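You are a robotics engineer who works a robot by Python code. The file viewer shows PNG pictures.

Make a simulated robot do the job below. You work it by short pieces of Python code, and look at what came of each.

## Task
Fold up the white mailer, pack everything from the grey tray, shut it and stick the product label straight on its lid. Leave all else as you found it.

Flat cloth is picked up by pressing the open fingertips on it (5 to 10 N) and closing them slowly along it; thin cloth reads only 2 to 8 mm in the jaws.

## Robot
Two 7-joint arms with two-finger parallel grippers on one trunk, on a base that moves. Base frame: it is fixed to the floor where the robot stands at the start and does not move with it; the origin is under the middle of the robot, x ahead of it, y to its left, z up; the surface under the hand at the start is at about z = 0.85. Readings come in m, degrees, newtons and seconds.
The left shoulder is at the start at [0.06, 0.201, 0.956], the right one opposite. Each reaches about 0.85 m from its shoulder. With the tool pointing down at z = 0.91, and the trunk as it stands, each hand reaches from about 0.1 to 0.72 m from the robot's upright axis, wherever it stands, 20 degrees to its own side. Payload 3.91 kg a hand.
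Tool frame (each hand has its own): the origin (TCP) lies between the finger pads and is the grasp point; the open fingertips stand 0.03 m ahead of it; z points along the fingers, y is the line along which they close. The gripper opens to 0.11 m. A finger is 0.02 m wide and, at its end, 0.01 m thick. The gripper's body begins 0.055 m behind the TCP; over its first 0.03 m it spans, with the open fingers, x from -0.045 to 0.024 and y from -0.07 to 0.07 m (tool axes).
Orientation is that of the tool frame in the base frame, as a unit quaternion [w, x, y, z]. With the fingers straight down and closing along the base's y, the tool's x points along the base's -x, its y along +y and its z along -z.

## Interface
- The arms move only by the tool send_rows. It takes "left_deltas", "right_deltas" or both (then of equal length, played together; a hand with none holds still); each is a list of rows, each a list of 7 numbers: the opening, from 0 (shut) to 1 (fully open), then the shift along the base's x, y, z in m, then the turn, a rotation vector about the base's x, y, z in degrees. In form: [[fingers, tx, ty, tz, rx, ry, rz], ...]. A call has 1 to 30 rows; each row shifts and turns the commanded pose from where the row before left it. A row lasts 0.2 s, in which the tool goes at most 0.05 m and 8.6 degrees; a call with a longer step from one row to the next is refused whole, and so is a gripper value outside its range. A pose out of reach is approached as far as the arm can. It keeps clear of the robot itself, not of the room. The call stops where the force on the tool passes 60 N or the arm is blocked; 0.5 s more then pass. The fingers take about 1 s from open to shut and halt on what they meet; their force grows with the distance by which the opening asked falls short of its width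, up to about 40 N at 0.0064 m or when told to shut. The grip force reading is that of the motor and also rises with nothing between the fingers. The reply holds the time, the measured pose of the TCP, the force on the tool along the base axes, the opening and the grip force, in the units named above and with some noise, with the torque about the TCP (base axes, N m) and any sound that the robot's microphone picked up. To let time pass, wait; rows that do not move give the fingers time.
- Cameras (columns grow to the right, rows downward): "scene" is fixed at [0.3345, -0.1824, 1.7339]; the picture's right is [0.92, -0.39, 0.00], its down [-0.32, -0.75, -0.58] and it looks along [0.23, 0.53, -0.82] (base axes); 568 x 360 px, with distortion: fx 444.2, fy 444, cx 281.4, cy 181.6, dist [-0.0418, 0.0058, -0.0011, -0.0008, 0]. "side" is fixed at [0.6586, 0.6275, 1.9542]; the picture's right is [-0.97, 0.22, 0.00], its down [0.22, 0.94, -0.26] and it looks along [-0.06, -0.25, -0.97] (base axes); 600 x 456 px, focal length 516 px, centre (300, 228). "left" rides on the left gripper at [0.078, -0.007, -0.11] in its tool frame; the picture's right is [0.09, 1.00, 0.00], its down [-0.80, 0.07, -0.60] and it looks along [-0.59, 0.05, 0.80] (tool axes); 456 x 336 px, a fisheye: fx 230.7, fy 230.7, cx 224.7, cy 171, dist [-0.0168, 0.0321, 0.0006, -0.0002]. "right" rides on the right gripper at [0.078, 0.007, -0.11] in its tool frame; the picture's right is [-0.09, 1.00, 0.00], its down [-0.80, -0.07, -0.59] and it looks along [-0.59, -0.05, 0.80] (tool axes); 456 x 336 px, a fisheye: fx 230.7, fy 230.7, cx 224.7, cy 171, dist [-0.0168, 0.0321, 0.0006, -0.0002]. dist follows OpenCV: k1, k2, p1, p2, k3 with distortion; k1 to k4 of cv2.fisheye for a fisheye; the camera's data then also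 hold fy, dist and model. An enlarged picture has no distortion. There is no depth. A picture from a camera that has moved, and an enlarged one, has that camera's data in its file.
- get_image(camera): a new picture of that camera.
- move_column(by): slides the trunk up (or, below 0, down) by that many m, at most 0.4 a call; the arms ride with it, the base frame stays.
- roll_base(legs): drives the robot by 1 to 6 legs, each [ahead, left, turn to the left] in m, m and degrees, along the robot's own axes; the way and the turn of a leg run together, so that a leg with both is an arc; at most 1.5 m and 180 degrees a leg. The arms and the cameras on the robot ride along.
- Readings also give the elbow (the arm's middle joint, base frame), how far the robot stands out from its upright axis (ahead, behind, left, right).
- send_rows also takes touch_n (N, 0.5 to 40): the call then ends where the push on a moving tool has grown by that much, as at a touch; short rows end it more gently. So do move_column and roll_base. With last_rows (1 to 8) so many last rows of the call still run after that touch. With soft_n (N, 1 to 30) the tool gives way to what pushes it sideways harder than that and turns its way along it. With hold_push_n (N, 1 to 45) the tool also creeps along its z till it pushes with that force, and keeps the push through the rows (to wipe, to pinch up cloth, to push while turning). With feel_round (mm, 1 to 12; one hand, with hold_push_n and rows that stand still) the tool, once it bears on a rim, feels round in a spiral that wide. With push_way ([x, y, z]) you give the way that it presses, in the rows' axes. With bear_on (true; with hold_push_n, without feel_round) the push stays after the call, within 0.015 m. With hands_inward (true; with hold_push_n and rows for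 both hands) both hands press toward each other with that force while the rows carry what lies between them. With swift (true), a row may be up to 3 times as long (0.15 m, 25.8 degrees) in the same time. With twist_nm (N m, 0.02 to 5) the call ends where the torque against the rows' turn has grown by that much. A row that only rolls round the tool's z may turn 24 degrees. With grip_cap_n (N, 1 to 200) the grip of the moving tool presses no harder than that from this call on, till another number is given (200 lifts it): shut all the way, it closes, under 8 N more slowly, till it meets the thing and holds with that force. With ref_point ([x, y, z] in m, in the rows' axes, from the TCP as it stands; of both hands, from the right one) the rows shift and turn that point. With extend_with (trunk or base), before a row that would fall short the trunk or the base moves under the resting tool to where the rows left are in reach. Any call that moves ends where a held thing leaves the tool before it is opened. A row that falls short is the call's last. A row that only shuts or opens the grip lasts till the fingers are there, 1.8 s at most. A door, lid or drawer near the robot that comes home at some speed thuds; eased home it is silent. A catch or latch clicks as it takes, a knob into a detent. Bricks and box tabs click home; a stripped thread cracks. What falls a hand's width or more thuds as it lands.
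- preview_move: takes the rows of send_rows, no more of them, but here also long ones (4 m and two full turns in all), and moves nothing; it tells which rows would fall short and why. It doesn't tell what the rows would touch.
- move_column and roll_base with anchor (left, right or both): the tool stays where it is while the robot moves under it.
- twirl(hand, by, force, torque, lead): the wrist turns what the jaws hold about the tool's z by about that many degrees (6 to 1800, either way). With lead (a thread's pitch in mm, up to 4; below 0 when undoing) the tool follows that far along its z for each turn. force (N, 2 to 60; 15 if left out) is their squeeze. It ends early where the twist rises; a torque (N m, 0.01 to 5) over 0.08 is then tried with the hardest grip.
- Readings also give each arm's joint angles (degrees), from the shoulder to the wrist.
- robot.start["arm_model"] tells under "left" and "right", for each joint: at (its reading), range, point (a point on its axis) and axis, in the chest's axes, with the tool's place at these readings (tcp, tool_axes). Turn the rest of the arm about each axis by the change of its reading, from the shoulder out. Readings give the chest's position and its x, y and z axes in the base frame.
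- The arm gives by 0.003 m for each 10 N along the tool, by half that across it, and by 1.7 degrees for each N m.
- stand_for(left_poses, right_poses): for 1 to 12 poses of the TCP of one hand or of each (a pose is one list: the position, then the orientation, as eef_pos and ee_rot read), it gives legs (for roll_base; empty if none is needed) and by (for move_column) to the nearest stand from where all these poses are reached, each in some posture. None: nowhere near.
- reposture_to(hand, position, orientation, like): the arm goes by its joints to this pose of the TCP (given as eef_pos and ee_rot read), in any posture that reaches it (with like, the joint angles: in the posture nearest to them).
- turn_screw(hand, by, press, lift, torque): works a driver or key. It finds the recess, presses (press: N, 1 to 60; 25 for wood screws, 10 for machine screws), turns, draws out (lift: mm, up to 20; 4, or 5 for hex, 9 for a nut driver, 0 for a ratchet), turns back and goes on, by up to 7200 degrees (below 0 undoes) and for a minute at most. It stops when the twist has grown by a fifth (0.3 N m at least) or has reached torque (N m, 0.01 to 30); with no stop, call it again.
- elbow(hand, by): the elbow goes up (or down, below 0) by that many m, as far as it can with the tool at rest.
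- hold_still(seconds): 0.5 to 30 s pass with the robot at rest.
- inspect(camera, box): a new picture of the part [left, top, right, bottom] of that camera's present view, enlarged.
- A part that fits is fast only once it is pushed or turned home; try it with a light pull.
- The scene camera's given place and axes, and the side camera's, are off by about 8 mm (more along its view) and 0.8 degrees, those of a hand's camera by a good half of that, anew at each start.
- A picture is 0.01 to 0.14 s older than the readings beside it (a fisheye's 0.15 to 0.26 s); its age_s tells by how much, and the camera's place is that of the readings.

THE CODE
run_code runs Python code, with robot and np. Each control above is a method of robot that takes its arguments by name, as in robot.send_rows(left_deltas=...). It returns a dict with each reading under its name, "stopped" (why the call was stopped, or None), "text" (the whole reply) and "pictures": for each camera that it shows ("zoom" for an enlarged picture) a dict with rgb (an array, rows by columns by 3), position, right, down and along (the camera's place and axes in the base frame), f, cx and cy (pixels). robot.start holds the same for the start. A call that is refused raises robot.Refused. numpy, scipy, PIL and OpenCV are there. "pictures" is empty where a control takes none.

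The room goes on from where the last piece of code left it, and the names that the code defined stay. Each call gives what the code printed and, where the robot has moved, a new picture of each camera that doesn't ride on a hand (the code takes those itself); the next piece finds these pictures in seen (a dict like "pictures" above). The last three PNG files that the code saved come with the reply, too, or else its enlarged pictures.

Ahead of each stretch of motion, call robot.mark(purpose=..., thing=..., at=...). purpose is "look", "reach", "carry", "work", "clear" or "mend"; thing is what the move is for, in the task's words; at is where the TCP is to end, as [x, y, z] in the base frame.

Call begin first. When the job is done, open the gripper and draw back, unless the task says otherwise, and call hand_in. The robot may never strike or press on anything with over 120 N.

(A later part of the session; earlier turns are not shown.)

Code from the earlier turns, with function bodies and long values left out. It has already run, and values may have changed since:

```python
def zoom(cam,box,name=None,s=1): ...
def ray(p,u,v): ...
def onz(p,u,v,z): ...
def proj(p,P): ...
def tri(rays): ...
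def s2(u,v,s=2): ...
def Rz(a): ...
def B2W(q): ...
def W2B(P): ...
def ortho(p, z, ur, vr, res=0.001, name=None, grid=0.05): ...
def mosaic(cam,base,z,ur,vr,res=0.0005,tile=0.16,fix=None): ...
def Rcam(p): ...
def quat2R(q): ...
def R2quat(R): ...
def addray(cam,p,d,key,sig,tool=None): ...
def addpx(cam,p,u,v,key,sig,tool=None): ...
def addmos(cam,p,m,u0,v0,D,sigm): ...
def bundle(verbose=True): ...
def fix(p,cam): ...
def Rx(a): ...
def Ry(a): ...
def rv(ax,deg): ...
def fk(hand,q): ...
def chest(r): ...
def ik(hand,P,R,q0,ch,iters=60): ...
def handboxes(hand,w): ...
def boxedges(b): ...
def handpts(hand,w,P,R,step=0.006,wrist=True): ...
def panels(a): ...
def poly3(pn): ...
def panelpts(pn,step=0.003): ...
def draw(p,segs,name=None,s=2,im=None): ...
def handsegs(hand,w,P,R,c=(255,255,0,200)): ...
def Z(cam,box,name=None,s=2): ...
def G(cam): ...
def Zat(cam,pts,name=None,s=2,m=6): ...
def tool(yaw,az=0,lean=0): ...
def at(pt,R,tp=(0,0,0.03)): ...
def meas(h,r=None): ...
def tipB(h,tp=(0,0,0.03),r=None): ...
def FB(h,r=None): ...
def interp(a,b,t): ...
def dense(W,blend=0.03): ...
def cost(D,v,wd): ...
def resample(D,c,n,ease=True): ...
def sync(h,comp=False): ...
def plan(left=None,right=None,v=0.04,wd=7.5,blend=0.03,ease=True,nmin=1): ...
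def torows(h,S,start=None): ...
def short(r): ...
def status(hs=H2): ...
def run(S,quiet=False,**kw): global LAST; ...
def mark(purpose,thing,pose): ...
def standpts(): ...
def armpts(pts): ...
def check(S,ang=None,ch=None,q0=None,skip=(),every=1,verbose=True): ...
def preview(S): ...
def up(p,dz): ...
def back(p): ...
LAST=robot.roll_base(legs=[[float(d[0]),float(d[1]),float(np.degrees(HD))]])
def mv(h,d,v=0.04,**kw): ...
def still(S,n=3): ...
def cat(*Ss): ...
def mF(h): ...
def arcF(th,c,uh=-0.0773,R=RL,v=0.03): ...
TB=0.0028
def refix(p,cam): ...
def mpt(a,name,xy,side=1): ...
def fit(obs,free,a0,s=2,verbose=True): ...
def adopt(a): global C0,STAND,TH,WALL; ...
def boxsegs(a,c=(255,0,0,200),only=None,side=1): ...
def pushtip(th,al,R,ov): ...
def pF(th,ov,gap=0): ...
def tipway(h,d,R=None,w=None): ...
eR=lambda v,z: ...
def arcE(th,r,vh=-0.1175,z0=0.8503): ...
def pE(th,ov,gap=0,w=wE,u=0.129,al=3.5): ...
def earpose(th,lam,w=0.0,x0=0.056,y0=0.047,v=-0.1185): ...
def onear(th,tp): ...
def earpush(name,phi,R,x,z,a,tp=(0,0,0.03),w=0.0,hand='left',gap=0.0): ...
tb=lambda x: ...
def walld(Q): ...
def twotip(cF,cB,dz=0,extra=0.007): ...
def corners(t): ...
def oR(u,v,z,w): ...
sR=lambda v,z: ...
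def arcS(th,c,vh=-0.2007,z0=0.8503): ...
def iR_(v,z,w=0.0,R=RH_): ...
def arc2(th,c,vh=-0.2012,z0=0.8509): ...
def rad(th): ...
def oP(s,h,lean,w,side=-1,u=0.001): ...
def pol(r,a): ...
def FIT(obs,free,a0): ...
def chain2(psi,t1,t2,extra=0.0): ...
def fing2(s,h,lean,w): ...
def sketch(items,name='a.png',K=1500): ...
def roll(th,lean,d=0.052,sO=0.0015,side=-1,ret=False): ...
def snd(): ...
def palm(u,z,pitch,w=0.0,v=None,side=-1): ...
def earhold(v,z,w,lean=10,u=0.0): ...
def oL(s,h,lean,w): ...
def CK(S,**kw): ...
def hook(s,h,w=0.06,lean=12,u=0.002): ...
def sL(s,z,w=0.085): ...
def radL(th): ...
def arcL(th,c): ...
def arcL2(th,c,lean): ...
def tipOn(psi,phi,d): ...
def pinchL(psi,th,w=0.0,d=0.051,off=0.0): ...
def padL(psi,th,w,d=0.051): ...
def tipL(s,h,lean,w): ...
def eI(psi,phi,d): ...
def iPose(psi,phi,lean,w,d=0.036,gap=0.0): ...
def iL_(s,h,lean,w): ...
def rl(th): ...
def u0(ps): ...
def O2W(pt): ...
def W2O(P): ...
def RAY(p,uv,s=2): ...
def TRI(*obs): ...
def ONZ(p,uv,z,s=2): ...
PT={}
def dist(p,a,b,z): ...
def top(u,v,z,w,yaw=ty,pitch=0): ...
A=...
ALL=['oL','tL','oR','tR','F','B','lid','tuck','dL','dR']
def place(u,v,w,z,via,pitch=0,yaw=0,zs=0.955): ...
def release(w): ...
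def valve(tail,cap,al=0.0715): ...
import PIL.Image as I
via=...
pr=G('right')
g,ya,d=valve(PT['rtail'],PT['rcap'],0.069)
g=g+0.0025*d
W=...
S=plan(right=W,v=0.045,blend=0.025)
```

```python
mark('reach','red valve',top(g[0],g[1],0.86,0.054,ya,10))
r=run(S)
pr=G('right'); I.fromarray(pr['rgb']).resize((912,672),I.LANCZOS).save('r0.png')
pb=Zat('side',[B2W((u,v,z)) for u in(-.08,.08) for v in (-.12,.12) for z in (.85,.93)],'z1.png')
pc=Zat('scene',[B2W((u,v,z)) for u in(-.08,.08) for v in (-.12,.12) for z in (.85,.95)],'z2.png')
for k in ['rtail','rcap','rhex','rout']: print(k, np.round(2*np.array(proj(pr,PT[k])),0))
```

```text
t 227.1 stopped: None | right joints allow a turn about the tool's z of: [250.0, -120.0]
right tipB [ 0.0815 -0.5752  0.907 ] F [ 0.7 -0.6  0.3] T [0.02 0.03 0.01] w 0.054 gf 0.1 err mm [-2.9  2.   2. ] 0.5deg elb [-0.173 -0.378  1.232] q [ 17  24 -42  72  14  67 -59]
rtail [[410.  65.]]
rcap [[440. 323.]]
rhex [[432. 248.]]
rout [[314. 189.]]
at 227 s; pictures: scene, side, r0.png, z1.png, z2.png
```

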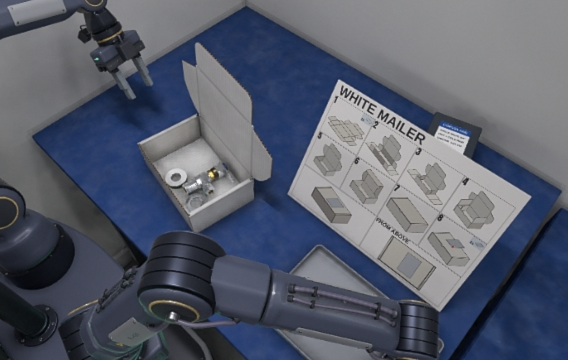

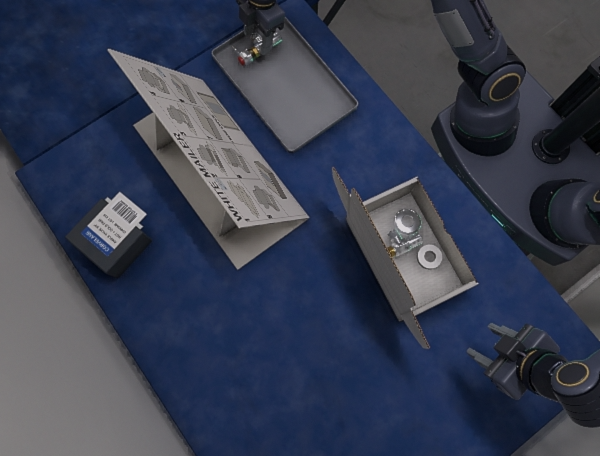

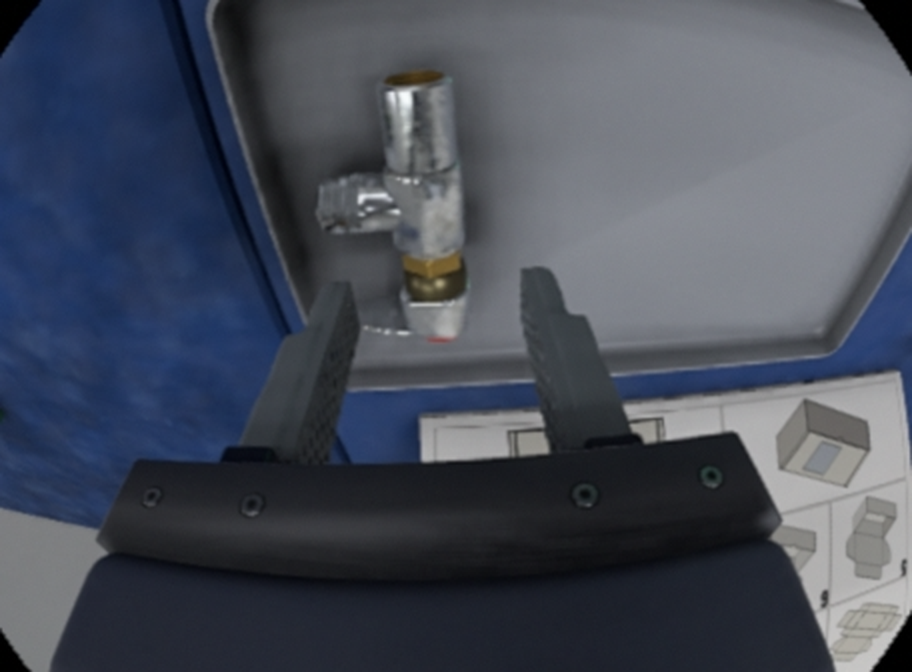

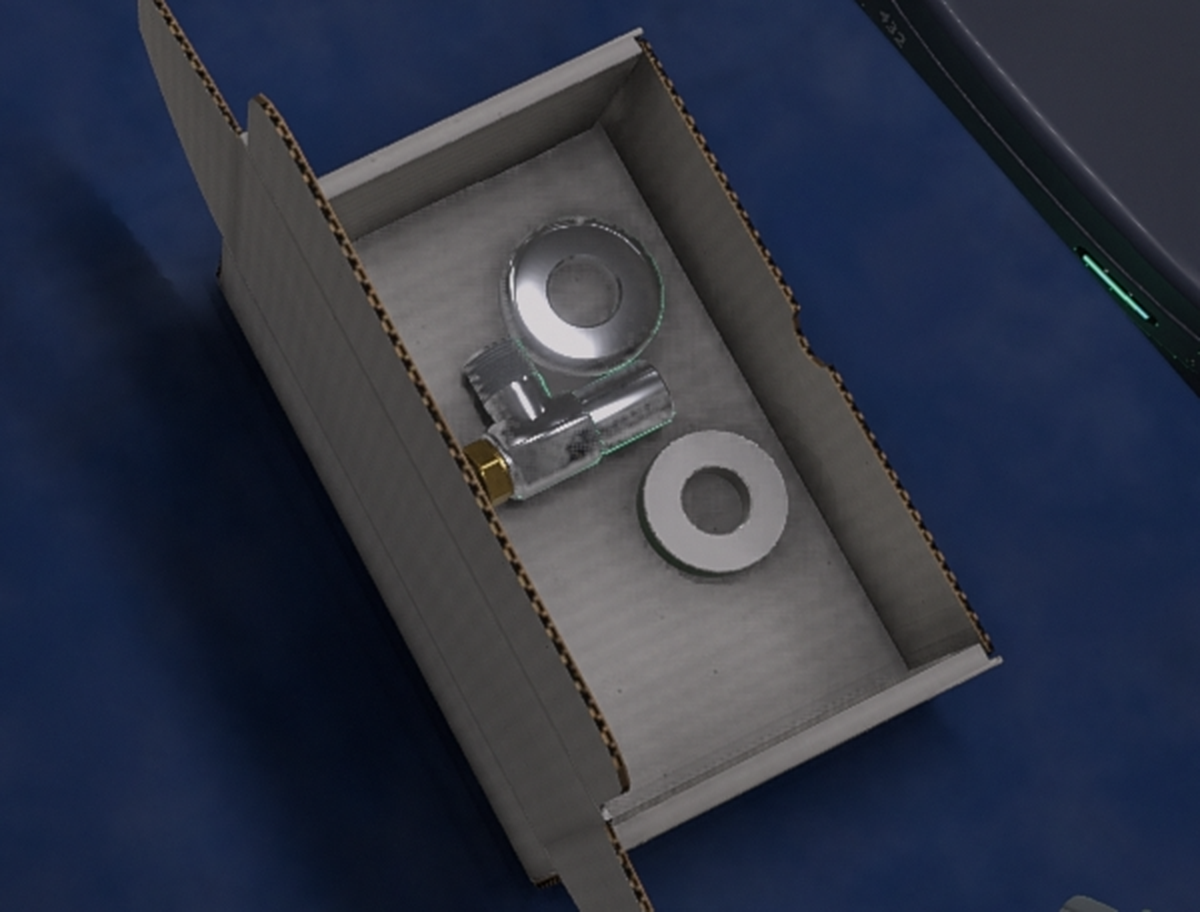

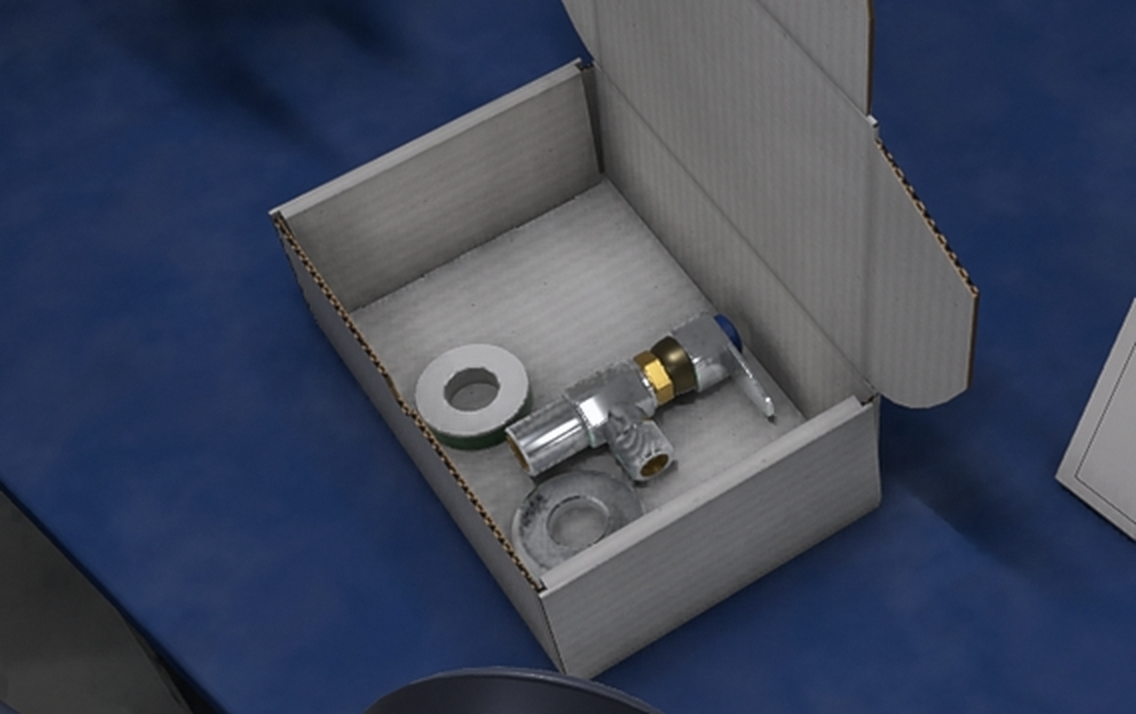

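```python
t=W2B(ONZ(pr,(413,78),0.868)); h=W2B(ONZ(pr,(433,264),0.879)); c=W2B(ONZ(pr,(441,338),0.876)); print(t,h,c)
d=(c-t)[:2]; d/=np.linalg.norm(d); ya2=np.degrees(np.arctan2(d[1],d[0])); g2=t[:2]+0.0685*d; print(g2,ya2,g)
gg=0.5*(g+g2)+np.array([0.0012,-0.0018]); print(gg)
ya=11.5
S=plan(right=[top(gg[0],gg[1],0.88,0.054,ya,10),top(gg[0],gg[1],0.8595,0.054,ya,10)],v=0.025,blend=0.01)
r=run(S)
pr=G('right'); I.fromarray(pr['rgb']).resize((912,672),I.LANCZOS).save('r0.png')
```

```text
[ 0.0215 -0.5903  0.868 ] [ 0.0899 -0.5764  0.879 ] [ 0.1336 -0.5683  0.876 ]
[ 0.0887 -0.5771] 11.117647098882564 [ 0.0872 -0.5771]
[ 0.0891 -0.5789]
t 228.0 stopped: None | right joints allow a turn about the tool's z of: [260.0, -120.0]
right tipB [ 0.0862 -0.5761  0.8602] F [ 0.4 -0.3  0.4] T [-0.01 -0.02  0.03] w 0.054 gf 0.1 err mm [-3.1  2.8  0.7] 0.3deg elb [-0.16  -0.384  1.222] q [ 20  28 -40  75  16  60 -61]
at 228 s; pictures: scene, side, r0.png
```

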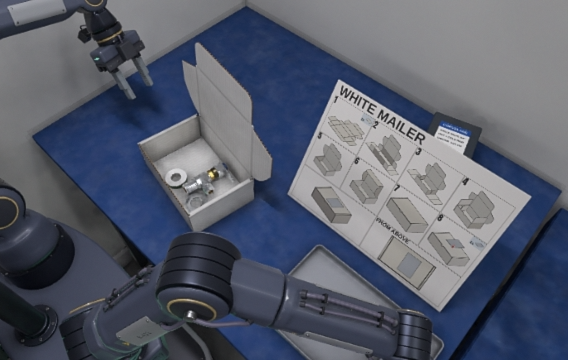

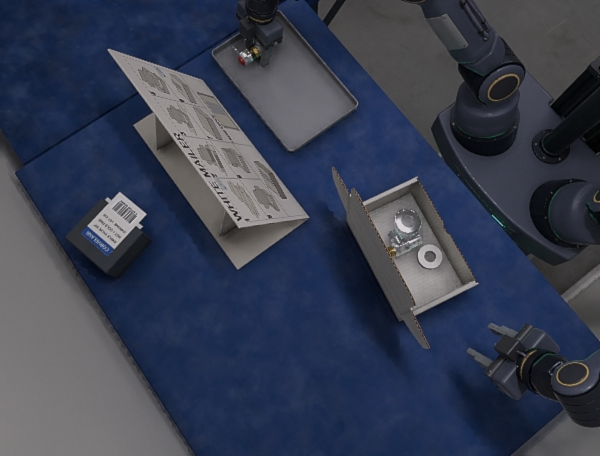

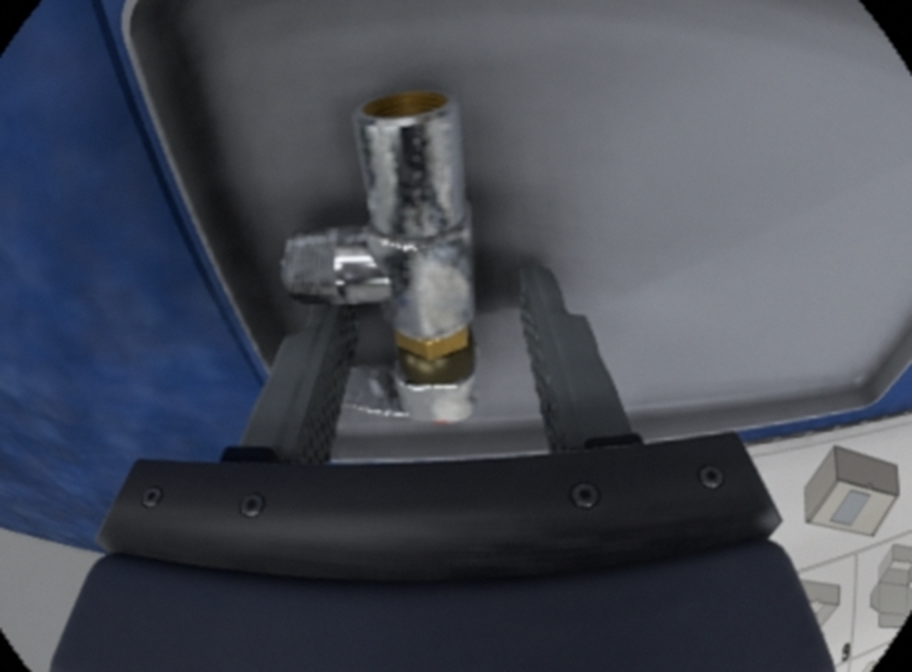

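```python
release(0.0); status(('right',))
pr=G('right'); I.fromarray(pr['rgb']).resize((912,672),I.LANCZOS).save('r0.png')
via=[top(gg[0]-0.001,gg[1],0.89,0,ya,10),top(0.065,-0.54,0.955,0,10,10),top(0.012,-0.25,0.972,0,3,10),top(0.012,0.02,0.972,0,-2.0,10)]
S=place(0.031,0.0715,0,0.8582,via,pitch=10,yaw=-2.0)
print(CK(S,ang=A))
```

```text
t 228.8 stopped: None | right joints allow a turn about the tool's z of: [260.0, -120.0]
right tipB [ 0.0857 -0.5766  0.8606] F [-0.3 -1.2  1.9] T [-0.03  0.01 -0.01] w 0.0289 gf 39.9 err mm [-3.5  2.4  1.1] 0.2deg elb [-0.159 -0.382  1.216] q [ 20  28 -40  75  16  61 -61]
24 rows {'right -ikerr': (-0.0, 23), 'right jmargin': (43.6226, (18, 6)), 'right wall': (0.3177, 19), 'right stand': (0.1308, 0), 'right table': (0.0065, 23), 'hand-hand': (0.0727, 23), 'arm-arm': (0.1377, 19), 'right base': (0.0052, 23), 'right oL': (0.0085, 23), 'right tL': (0.0083, 23), 'right iL': (0.0083, 23)}
{'right': array([-47,  47, -15,  83, -16,  56,  57])}
at 229 s; pictures: scene, side, r0.png
```

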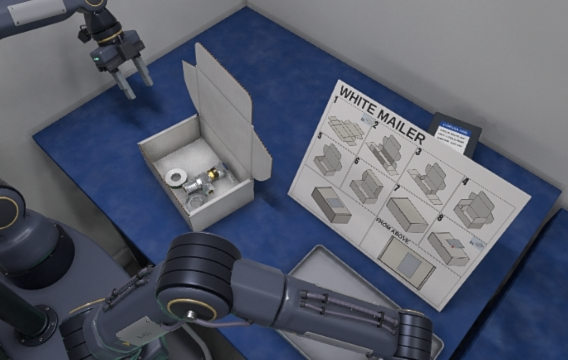

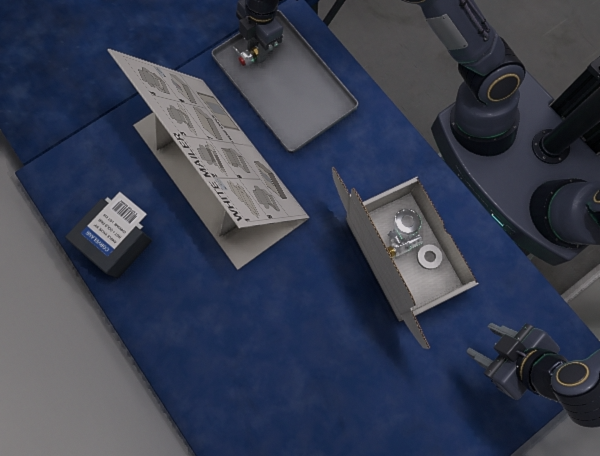

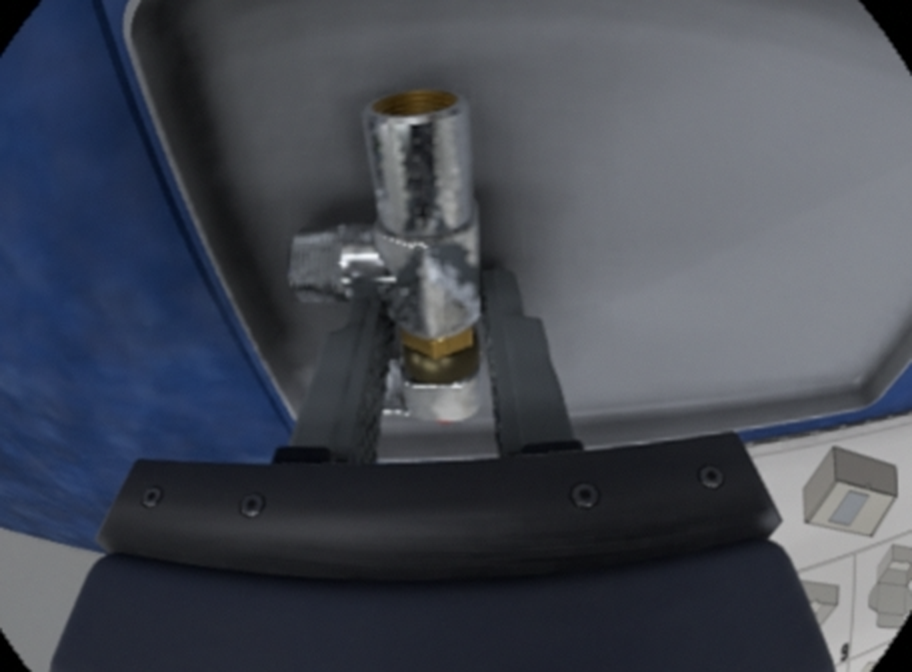

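```python
W=via+[top(0.024,0.0715,0.955,0,-1.5,10)]
S=plan(right=W,v=0.042,blend=0.02)
mark('carry','red valve',top(0.028,0.073,0.86,0,-1.5,10))
r=run(S)
pr=G('right'); I.fromarray(pr['rgb']).resize((912,672),I.LANCZOS).save('r0.png')
```

```text
t 233.1 stopped: None | right joints allow a turn about the tool's z of: [160.0, -250.0]
right tipB [0.0223 0.0769 0.9553] F [ 0.6 -0.1 -3.1] T [ 0.05 -0.   -0.04] w 0.0286 gf 40.5 err mm [-1.9  5.5  0.3] 0.5deg elb [-0.208 -0.168  1.256] q [-49  40 -11  75 -17  72  57]
at 233 s; pictures: scene, side, r0.png
```

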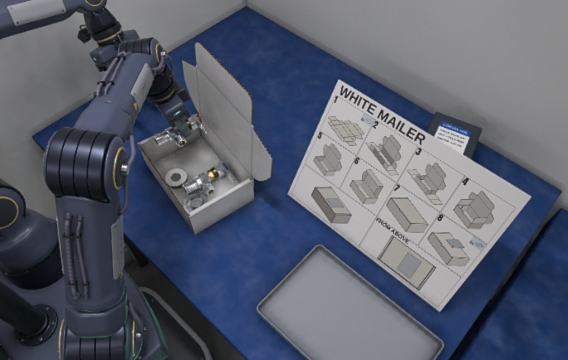

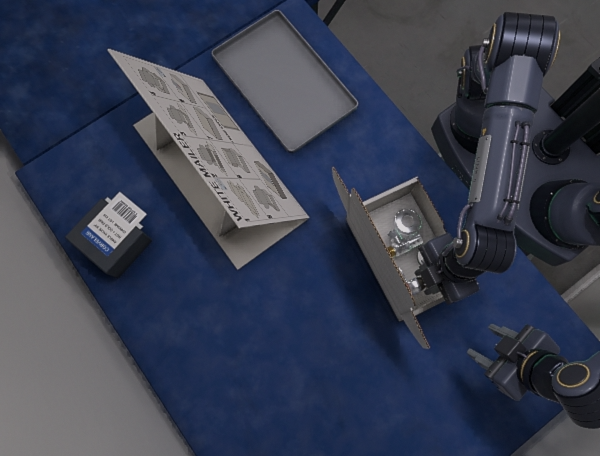

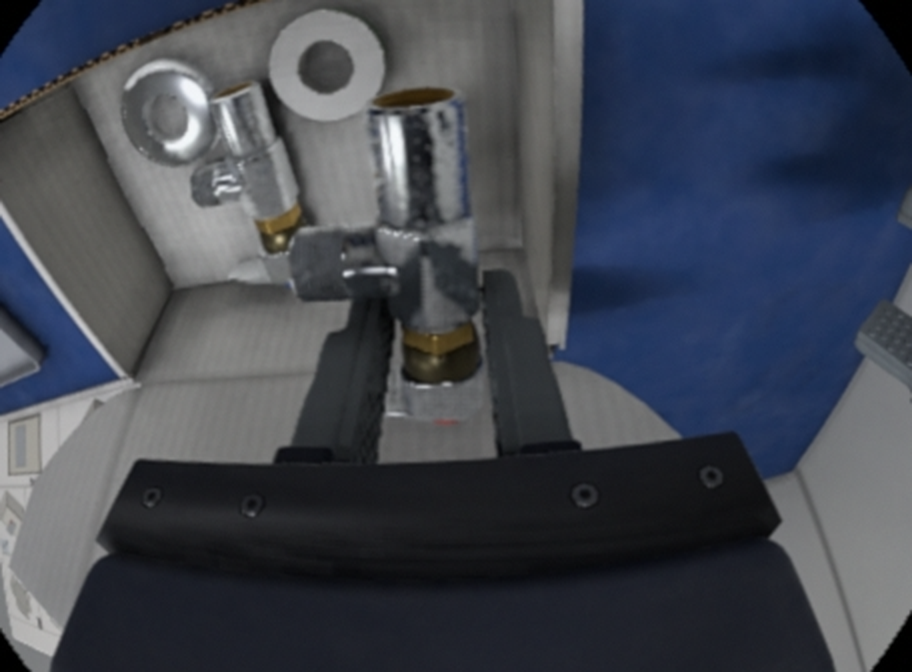

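```python
W=[top(0.028,0.069,0.925,0,-1.5,10),top(0.029,0.069,0.866,0,-1.5,10)]
S=plan(right=W,v=0.03,blend=0.02)
S['right']+= [top(0.029,0.069,0.8615,0,-1.5,10),top(0.029,0.069,0.8590,0,-1.5,10)]
r=run(S)
pr=G('right'); I.fromarray(pr['rgb']).resize((912,672),I.LANCZOS).save('r0.png')
```

```text
t 234.7 stopped: None | right joints allow a turn about the tool's z of: [160.0, -260.0]
right tipB [0.0284 0.0736 0.8604] F [ 0.3 -0.1  0.5] T [0.   0.09 0.  ] w 0.0286 gf 39.8 err mm [-0.7  4.8  1.4] 0.4deg elb [-0.186 -0.146  1.236] q [-46  46 -12  84 -18  57  59]
at 235 s; pictures: scene, side, r0.png
```

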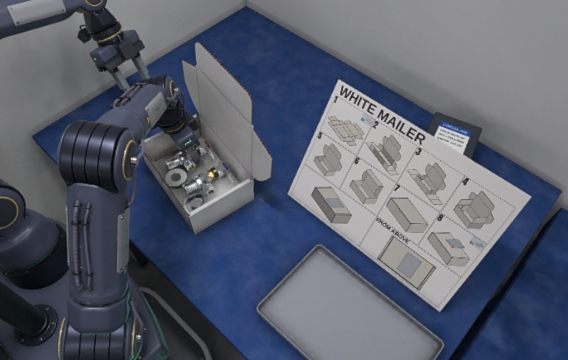

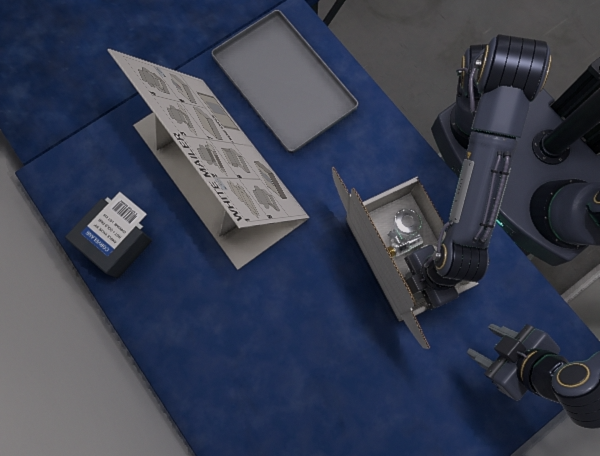

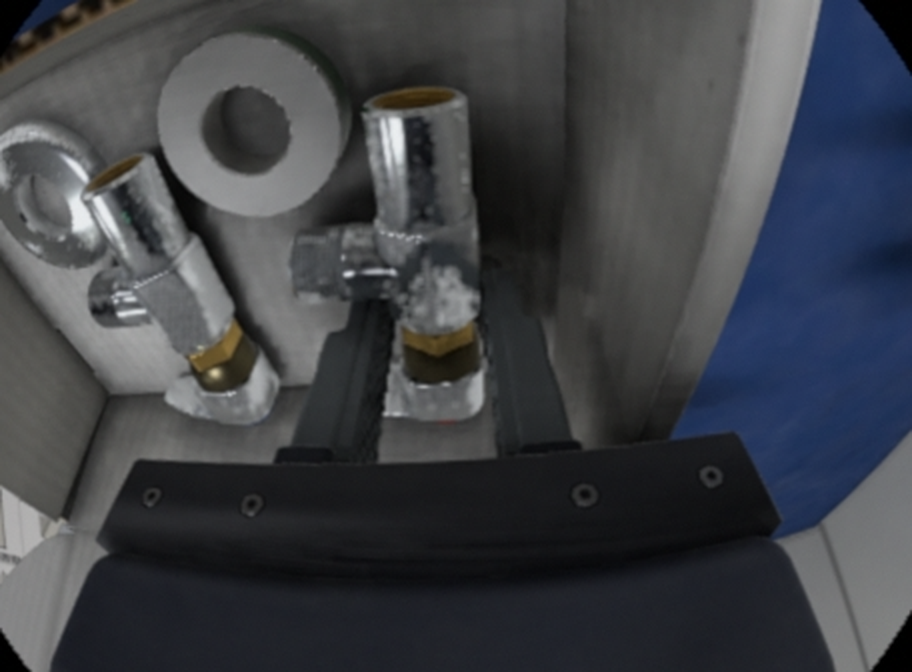

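```python
mark('clear','red valve',top(0.02,0.07,0.96,0.04,-1.5,10))
release(0.041); status()
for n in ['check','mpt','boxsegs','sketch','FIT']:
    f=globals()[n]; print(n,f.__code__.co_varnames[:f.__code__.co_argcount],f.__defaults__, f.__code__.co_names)
print(A); print(ALL)
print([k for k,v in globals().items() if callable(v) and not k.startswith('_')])
```

```text
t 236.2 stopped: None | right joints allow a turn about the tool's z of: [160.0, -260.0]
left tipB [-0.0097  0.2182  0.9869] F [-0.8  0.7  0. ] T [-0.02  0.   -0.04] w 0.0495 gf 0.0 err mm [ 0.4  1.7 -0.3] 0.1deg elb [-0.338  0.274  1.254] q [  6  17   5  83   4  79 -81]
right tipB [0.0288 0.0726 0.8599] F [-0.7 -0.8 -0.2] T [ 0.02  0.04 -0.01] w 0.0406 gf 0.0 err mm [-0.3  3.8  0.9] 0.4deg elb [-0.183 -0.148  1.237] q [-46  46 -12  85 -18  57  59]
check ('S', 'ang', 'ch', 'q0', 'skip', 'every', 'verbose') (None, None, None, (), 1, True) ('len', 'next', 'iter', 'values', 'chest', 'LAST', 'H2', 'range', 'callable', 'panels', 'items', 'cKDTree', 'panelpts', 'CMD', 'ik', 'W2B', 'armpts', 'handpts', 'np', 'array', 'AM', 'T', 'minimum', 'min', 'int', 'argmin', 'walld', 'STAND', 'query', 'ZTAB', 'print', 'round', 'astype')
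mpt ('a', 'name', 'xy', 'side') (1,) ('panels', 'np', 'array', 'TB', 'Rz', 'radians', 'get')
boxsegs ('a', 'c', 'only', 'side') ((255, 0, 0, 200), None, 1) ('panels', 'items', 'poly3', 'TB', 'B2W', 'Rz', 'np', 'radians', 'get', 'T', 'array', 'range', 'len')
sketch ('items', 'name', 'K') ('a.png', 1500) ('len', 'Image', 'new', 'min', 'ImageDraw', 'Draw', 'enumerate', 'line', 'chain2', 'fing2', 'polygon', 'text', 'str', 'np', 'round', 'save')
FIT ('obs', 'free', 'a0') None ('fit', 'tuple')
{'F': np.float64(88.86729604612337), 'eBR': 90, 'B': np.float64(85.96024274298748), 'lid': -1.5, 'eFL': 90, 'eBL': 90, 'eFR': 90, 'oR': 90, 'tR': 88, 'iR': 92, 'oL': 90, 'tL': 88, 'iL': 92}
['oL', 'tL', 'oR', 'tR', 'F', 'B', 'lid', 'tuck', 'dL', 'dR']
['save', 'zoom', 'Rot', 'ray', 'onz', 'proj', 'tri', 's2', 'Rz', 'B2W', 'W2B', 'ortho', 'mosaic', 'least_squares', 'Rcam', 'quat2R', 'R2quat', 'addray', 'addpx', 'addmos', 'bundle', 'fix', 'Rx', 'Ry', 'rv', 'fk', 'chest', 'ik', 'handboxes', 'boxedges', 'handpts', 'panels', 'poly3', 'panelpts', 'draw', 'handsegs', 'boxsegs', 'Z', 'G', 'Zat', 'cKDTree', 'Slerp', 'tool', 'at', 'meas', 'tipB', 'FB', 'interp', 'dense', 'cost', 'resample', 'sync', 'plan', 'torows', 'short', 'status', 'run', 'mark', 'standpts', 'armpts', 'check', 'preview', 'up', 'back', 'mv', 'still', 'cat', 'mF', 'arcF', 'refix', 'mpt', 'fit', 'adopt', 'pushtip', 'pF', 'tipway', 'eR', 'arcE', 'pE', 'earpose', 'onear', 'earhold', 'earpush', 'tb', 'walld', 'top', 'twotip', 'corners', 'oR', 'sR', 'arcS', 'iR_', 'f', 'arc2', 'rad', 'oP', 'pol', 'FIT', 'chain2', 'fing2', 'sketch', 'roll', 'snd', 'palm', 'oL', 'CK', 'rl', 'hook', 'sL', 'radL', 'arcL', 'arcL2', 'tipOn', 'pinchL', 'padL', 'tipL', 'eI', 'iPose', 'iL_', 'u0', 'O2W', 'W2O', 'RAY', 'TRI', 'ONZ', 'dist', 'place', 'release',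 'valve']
at 236 s; pictures: scene, side
```

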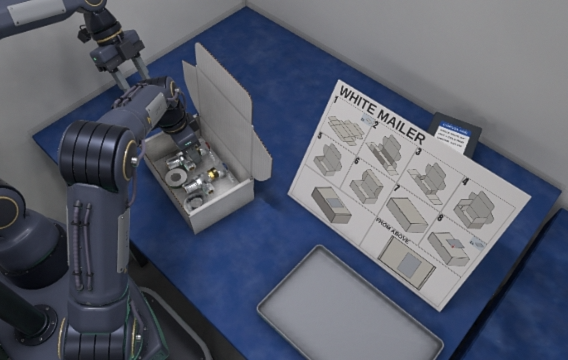

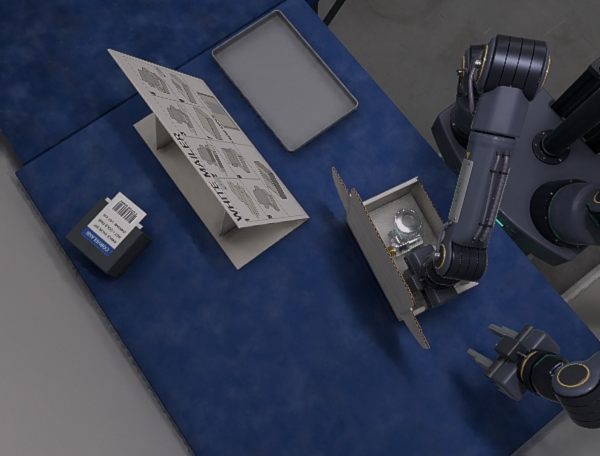

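```python
pn=panels(A)
for k in ['B','lid','tuck','dL','dR','F','iL']:
    print(k, [ (np.round(x,4).tolist() if isinstance(x,np.ndarray) else x) for x in pn[k]])
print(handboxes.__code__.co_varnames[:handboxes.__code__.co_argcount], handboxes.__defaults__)
for b in handboxes(0.05): print(b)
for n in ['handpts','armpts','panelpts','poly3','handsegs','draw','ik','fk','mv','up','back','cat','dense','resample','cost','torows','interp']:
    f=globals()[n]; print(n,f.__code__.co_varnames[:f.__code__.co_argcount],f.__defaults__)
print(TB)
import dis
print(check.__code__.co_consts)
```

```text
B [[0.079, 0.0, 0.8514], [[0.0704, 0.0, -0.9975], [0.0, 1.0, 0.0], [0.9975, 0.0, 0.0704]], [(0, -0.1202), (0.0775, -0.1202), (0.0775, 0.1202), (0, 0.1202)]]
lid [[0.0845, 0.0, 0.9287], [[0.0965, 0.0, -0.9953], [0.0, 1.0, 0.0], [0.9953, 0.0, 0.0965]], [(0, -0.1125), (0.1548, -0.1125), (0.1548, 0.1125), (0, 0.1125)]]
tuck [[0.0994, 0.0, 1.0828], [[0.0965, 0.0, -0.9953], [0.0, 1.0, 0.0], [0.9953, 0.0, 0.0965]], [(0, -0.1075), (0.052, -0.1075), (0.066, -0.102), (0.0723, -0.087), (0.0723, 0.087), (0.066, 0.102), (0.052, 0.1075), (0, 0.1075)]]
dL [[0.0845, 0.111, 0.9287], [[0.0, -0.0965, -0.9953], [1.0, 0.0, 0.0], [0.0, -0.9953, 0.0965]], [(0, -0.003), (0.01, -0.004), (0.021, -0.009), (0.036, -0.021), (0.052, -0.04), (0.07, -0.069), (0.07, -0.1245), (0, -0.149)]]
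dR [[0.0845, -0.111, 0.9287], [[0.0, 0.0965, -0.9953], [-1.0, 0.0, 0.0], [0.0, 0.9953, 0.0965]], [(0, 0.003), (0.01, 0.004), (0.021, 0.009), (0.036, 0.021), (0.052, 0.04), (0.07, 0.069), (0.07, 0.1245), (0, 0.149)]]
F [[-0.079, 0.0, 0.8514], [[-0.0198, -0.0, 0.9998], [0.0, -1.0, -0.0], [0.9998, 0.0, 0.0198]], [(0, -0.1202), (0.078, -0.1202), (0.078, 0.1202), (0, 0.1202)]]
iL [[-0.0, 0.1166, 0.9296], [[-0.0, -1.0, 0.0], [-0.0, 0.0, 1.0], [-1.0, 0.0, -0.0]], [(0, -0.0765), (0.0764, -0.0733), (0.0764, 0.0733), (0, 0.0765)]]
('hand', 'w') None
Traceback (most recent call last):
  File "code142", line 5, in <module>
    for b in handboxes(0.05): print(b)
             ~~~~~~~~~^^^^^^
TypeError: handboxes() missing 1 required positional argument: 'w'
at 236 s; pictures: none, as the robot has not moved
```

```python
for b in handboxes('left',0.05): print(b)
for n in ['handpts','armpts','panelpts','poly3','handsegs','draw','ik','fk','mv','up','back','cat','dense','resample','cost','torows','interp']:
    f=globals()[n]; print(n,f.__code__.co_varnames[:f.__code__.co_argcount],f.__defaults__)
print(TB)
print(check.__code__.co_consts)
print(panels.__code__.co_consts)
import dis; dis.dis(handpts)
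```

```text
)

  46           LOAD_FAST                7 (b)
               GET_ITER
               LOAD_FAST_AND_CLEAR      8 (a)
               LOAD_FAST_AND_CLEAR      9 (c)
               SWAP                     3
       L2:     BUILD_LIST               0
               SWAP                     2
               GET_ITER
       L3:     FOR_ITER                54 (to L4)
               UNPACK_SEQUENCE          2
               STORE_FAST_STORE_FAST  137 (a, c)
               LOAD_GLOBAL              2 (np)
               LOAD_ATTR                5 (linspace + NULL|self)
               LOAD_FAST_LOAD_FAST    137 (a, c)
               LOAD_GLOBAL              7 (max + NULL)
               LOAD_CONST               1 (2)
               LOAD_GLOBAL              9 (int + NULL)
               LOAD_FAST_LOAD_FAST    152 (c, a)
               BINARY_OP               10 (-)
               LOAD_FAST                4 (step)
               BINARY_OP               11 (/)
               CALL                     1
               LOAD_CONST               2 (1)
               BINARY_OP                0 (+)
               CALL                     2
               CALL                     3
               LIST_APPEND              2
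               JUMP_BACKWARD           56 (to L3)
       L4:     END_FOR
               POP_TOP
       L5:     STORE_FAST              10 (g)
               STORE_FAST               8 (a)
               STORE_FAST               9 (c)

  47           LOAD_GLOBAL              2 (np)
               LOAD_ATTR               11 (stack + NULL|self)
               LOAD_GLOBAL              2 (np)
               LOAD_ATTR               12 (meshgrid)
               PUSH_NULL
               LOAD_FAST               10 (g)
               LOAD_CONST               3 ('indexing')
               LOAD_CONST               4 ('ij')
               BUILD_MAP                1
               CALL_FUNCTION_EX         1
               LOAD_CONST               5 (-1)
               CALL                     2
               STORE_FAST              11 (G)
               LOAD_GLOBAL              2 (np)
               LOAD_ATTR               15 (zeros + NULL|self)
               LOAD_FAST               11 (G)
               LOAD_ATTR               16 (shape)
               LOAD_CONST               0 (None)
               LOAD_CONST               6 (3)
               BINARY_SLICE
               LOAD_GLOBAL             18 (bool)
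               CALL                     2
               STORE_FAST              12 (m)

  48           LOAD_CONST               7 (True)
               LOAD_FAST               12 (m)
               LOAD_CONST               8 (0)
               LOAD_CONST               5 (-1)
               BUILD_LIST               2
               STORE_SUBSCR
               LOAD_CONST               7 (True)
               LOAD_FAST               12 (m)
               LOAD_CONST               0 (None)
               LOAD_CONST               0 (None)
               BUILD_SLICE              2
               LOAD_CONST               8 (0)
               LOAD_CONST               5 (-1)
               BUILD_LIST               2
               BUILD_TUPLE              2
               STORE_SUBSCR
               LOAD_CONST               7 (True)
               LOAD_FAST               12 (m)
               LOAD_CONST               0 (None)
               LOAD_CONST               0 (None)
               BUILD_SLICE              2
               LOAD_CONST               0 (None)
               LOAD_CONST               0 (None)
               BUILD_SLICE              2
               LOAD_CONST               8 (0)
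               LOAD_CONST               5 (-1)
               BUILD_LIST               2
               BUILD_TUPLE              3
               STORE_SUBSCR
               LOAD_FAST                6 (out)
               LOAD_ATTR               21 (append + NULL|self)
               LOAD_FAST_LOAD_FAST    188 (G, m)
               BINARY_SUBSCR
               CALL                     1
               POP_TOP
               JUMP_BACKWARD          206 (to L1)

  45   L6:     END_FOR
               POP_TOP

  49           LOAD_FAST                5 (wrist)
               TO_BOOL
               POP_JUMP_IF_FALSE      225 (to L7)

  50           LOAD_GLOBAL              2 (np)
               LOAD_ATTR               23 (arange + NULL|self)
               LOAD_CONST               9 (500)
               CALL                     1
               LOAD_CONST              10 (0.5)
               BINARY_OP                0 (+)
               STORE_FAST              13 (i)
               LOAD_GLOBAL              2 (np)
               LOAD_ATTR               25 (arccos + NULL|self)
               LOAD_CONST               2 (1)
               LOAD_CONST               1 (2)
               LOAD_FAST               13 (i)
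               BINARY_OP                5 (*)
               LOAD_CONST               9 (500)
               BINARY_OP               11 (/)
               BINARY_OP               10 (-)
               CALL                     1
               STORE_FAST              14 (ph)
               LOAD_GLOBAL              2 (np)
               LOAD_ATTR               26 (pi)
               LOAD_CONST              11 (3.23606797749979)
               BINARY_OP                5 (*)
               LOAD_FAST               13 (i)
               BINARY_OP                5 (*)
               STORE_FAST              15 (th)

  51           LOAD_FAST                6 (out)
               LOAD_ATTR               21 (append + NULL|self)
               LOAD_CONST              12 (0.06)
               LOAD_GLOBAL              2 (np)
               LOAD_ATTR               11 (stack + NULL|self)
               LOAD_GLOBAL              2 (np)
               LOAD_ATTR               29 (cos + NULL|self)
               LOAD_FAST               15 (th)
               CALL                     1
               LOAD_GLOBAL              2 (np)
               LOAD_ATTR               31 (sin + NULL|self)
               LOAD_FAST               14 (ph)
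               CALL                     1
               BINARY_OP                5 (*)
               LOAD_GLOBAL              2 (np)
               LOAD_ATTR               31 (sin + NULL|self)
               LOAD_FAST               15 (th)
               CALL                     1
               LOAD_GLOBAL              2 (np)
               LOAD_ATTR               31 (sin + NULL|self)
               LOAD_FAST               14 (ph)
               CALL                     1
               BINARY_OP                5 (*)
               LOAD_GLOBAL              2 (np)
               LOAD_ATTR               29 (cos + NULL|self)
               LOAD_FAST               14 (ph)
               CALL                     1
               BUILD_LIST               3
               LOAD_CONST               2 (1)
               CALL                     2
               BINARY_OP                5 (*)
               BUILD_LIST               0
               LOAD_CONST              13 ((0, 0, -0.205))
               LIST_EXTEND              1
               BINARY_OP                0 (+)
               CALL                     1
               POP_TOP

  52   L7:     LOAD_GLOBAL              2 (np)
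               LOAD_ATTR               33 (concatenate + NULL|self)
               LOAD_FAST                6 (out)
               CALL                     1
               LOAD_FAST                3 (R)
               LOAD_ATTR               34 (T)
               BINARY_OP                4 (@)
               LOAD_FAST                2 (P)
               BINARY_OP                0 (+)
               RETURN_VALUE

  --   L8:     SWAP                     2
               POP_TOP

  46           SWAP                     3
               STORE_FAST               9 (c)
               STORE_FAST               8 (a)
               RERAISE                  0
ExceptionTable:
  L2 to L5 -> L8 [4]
at 236 s; pictures: none, as the robot has not moved
```

```python
for b in handboxes('left',0.05): print(b)
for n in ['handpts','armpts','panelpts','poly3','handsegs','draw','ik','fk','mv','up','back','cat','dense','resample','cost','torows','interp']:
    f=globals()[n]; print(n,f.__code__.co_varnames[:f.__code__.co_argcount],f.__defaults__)
print(TB)
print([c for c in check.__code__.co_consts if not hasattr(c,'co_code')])
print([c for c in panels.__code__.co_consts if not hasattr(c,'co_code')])
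for h in ('left','right'):
    print(h,[np.round(j['range']) for j in robot.start['arm_model'][h]['joints']] if 'joints' in robot.start['arm_model'][h] else robot.start['arm_model'][h].keys())
print(LAST.keys())
```

```text
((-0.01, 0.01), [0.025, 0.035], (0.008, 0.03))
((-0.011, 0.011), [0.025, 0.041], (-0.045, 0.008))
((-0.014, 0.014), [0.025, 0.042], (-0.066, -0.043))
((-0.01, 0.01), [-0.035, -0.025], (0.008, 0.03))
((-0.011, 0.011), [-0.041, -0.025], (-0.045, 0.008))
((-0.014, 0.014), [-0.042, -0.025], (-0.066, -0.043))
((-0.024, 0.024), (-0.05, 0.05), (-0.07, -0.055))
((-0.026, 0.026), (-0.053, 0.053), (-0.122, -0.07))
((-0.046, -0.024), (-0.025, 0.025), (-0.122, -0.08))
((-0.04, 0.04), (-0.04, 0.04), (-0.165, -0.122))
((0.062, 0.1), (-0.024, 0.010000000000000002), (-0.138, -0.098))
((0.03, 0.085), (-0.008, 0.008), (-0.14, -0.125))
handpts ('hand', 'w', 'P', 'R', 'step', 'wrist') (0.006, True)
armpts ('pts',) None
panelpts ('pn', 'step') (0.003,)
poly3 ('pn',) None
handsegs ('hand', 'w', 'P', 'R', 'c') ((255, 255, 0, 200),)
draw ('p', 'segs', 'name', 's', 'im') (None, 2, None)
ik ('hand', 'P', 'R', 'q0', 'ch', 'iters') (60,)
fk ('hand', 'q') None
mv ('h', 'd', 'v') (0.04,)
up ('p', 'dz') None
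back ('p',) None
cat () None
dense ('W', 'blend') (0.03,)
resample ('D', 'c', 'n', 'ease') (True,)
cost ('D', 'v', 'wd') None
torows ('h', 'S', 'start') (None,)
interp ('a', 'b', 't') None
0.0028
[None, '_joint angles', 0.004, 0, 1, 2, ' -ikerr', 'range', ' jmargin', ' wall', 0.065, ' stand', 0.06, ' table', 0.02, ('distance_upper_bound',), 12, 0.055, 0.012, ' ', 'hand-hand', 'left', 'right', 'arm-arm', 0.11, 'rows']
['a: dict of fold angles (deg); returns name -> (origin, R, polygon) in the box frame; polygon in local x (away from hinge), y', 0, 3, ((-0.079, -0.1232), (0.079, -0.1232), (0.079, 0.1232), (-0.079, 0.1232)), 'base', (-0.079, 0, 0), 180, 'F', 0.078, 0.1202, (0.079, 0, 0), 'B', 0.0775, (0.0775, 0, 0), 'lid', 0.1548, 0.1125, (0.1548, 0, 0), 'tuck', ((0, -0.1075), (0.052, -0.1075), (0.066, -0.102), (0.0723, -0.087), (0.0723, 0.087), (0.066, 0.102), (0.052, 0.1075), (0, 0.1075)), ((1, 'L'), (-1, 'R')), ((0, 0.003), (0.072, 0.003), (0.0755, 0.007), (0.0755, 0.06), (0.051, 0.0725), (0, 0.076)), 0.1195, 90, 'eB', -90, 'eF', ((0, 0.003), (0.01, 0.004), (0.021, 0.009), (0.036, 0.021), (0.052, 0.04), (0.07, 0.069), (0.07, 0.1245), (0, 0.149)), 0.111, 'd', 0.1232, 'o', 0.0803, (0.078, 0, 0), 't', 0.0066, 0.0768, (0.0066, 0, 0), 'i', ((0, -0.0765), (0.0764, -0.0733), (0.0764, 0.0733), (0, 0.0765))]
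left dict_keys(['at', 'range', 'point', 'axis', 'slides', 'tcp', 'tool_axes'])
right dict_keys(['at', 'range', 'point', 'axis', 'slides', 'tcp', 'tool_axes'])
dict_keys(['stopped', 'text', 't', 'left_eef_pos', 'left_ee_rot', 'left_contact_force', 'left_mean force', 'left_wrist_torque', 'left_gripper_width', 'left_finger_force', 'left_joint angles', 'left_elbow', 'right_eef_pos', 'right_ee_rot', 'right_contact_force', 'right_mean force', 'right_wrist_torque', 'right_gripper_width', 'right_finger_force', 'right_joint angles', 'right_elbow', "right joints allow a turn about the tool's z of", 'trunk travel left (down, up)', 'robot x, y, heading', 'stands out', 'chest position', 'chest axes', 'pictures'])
at 236 s; pictures: none, as the robot has not moved
```

```python
pts=[B2W((0.09,v,z)) for v in (-.19,.19) for z in (.92,1.16)]
p1=Zat('scene',pts,'z1.png'); p2=Zat('side',pts+[B2W((-0.08,v,.93)) for v in (-.125,.125)],'z2.png')
draw(p1,boxsegs(A,only=ALL),'z1.png'); draw(p2,boxsegs(A,only=ALL),'z2.png')
pl=G('left'); draw(pl,boxsegs(A,only=ALL),'l0.png')
for h in ('left','right'): print(h,robot.start['arm_model'][h]['range'])
print(W2B(np.array(LAST['chest position'])), LAST['robot x, y, heading'])
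print([np.round(W2B(O2W(x)),3) for x in [(0.132,-0.229,0.85),(0.284,-0.216,1.111),(0.17,-0.646,.85),(0.32,-0.632,1.115),(0.425,-0.394,.925),(0.451,-0.465,.925),(0.532,-0.356,.925),(0.558,-0.427,.925)]])
```

```text
left [[-129.0, 129.0], [-84.0, 118.0], [-147.0, 147.0], [2.0, 152.0], [-164.0, 164.0], [-115.0, 115.0], [-172.0, 172.0]]
right [[-129.0, 129.0], [-84.0, 118.0], [-147.0, 147.0], [2.0, 152.0], [-164.0, 164.0], [-115.0, 115.0], [-172.0, 172.0]]
[-0.4306 -0.0736  0.956 ] [-0.0151, 0.2884, 23.8]
[array([ 0.151, -0.161,  0.85 ]), array([ 0.301, -0.134,  1.111]), array([ 0.227, -0.573,  0.85 ]), array([ 0.375, -0.545,  1.115]), array([ 0.458, -0.298,  0.925]), array([ 0.49 , -0.366,  0.925]), array([ 0.561, -0.25 ,  0.925]), array([ 0.593, -0.318,  0.925])]
at 236 s; pictures: z1.png, z2.png, l0.png
```

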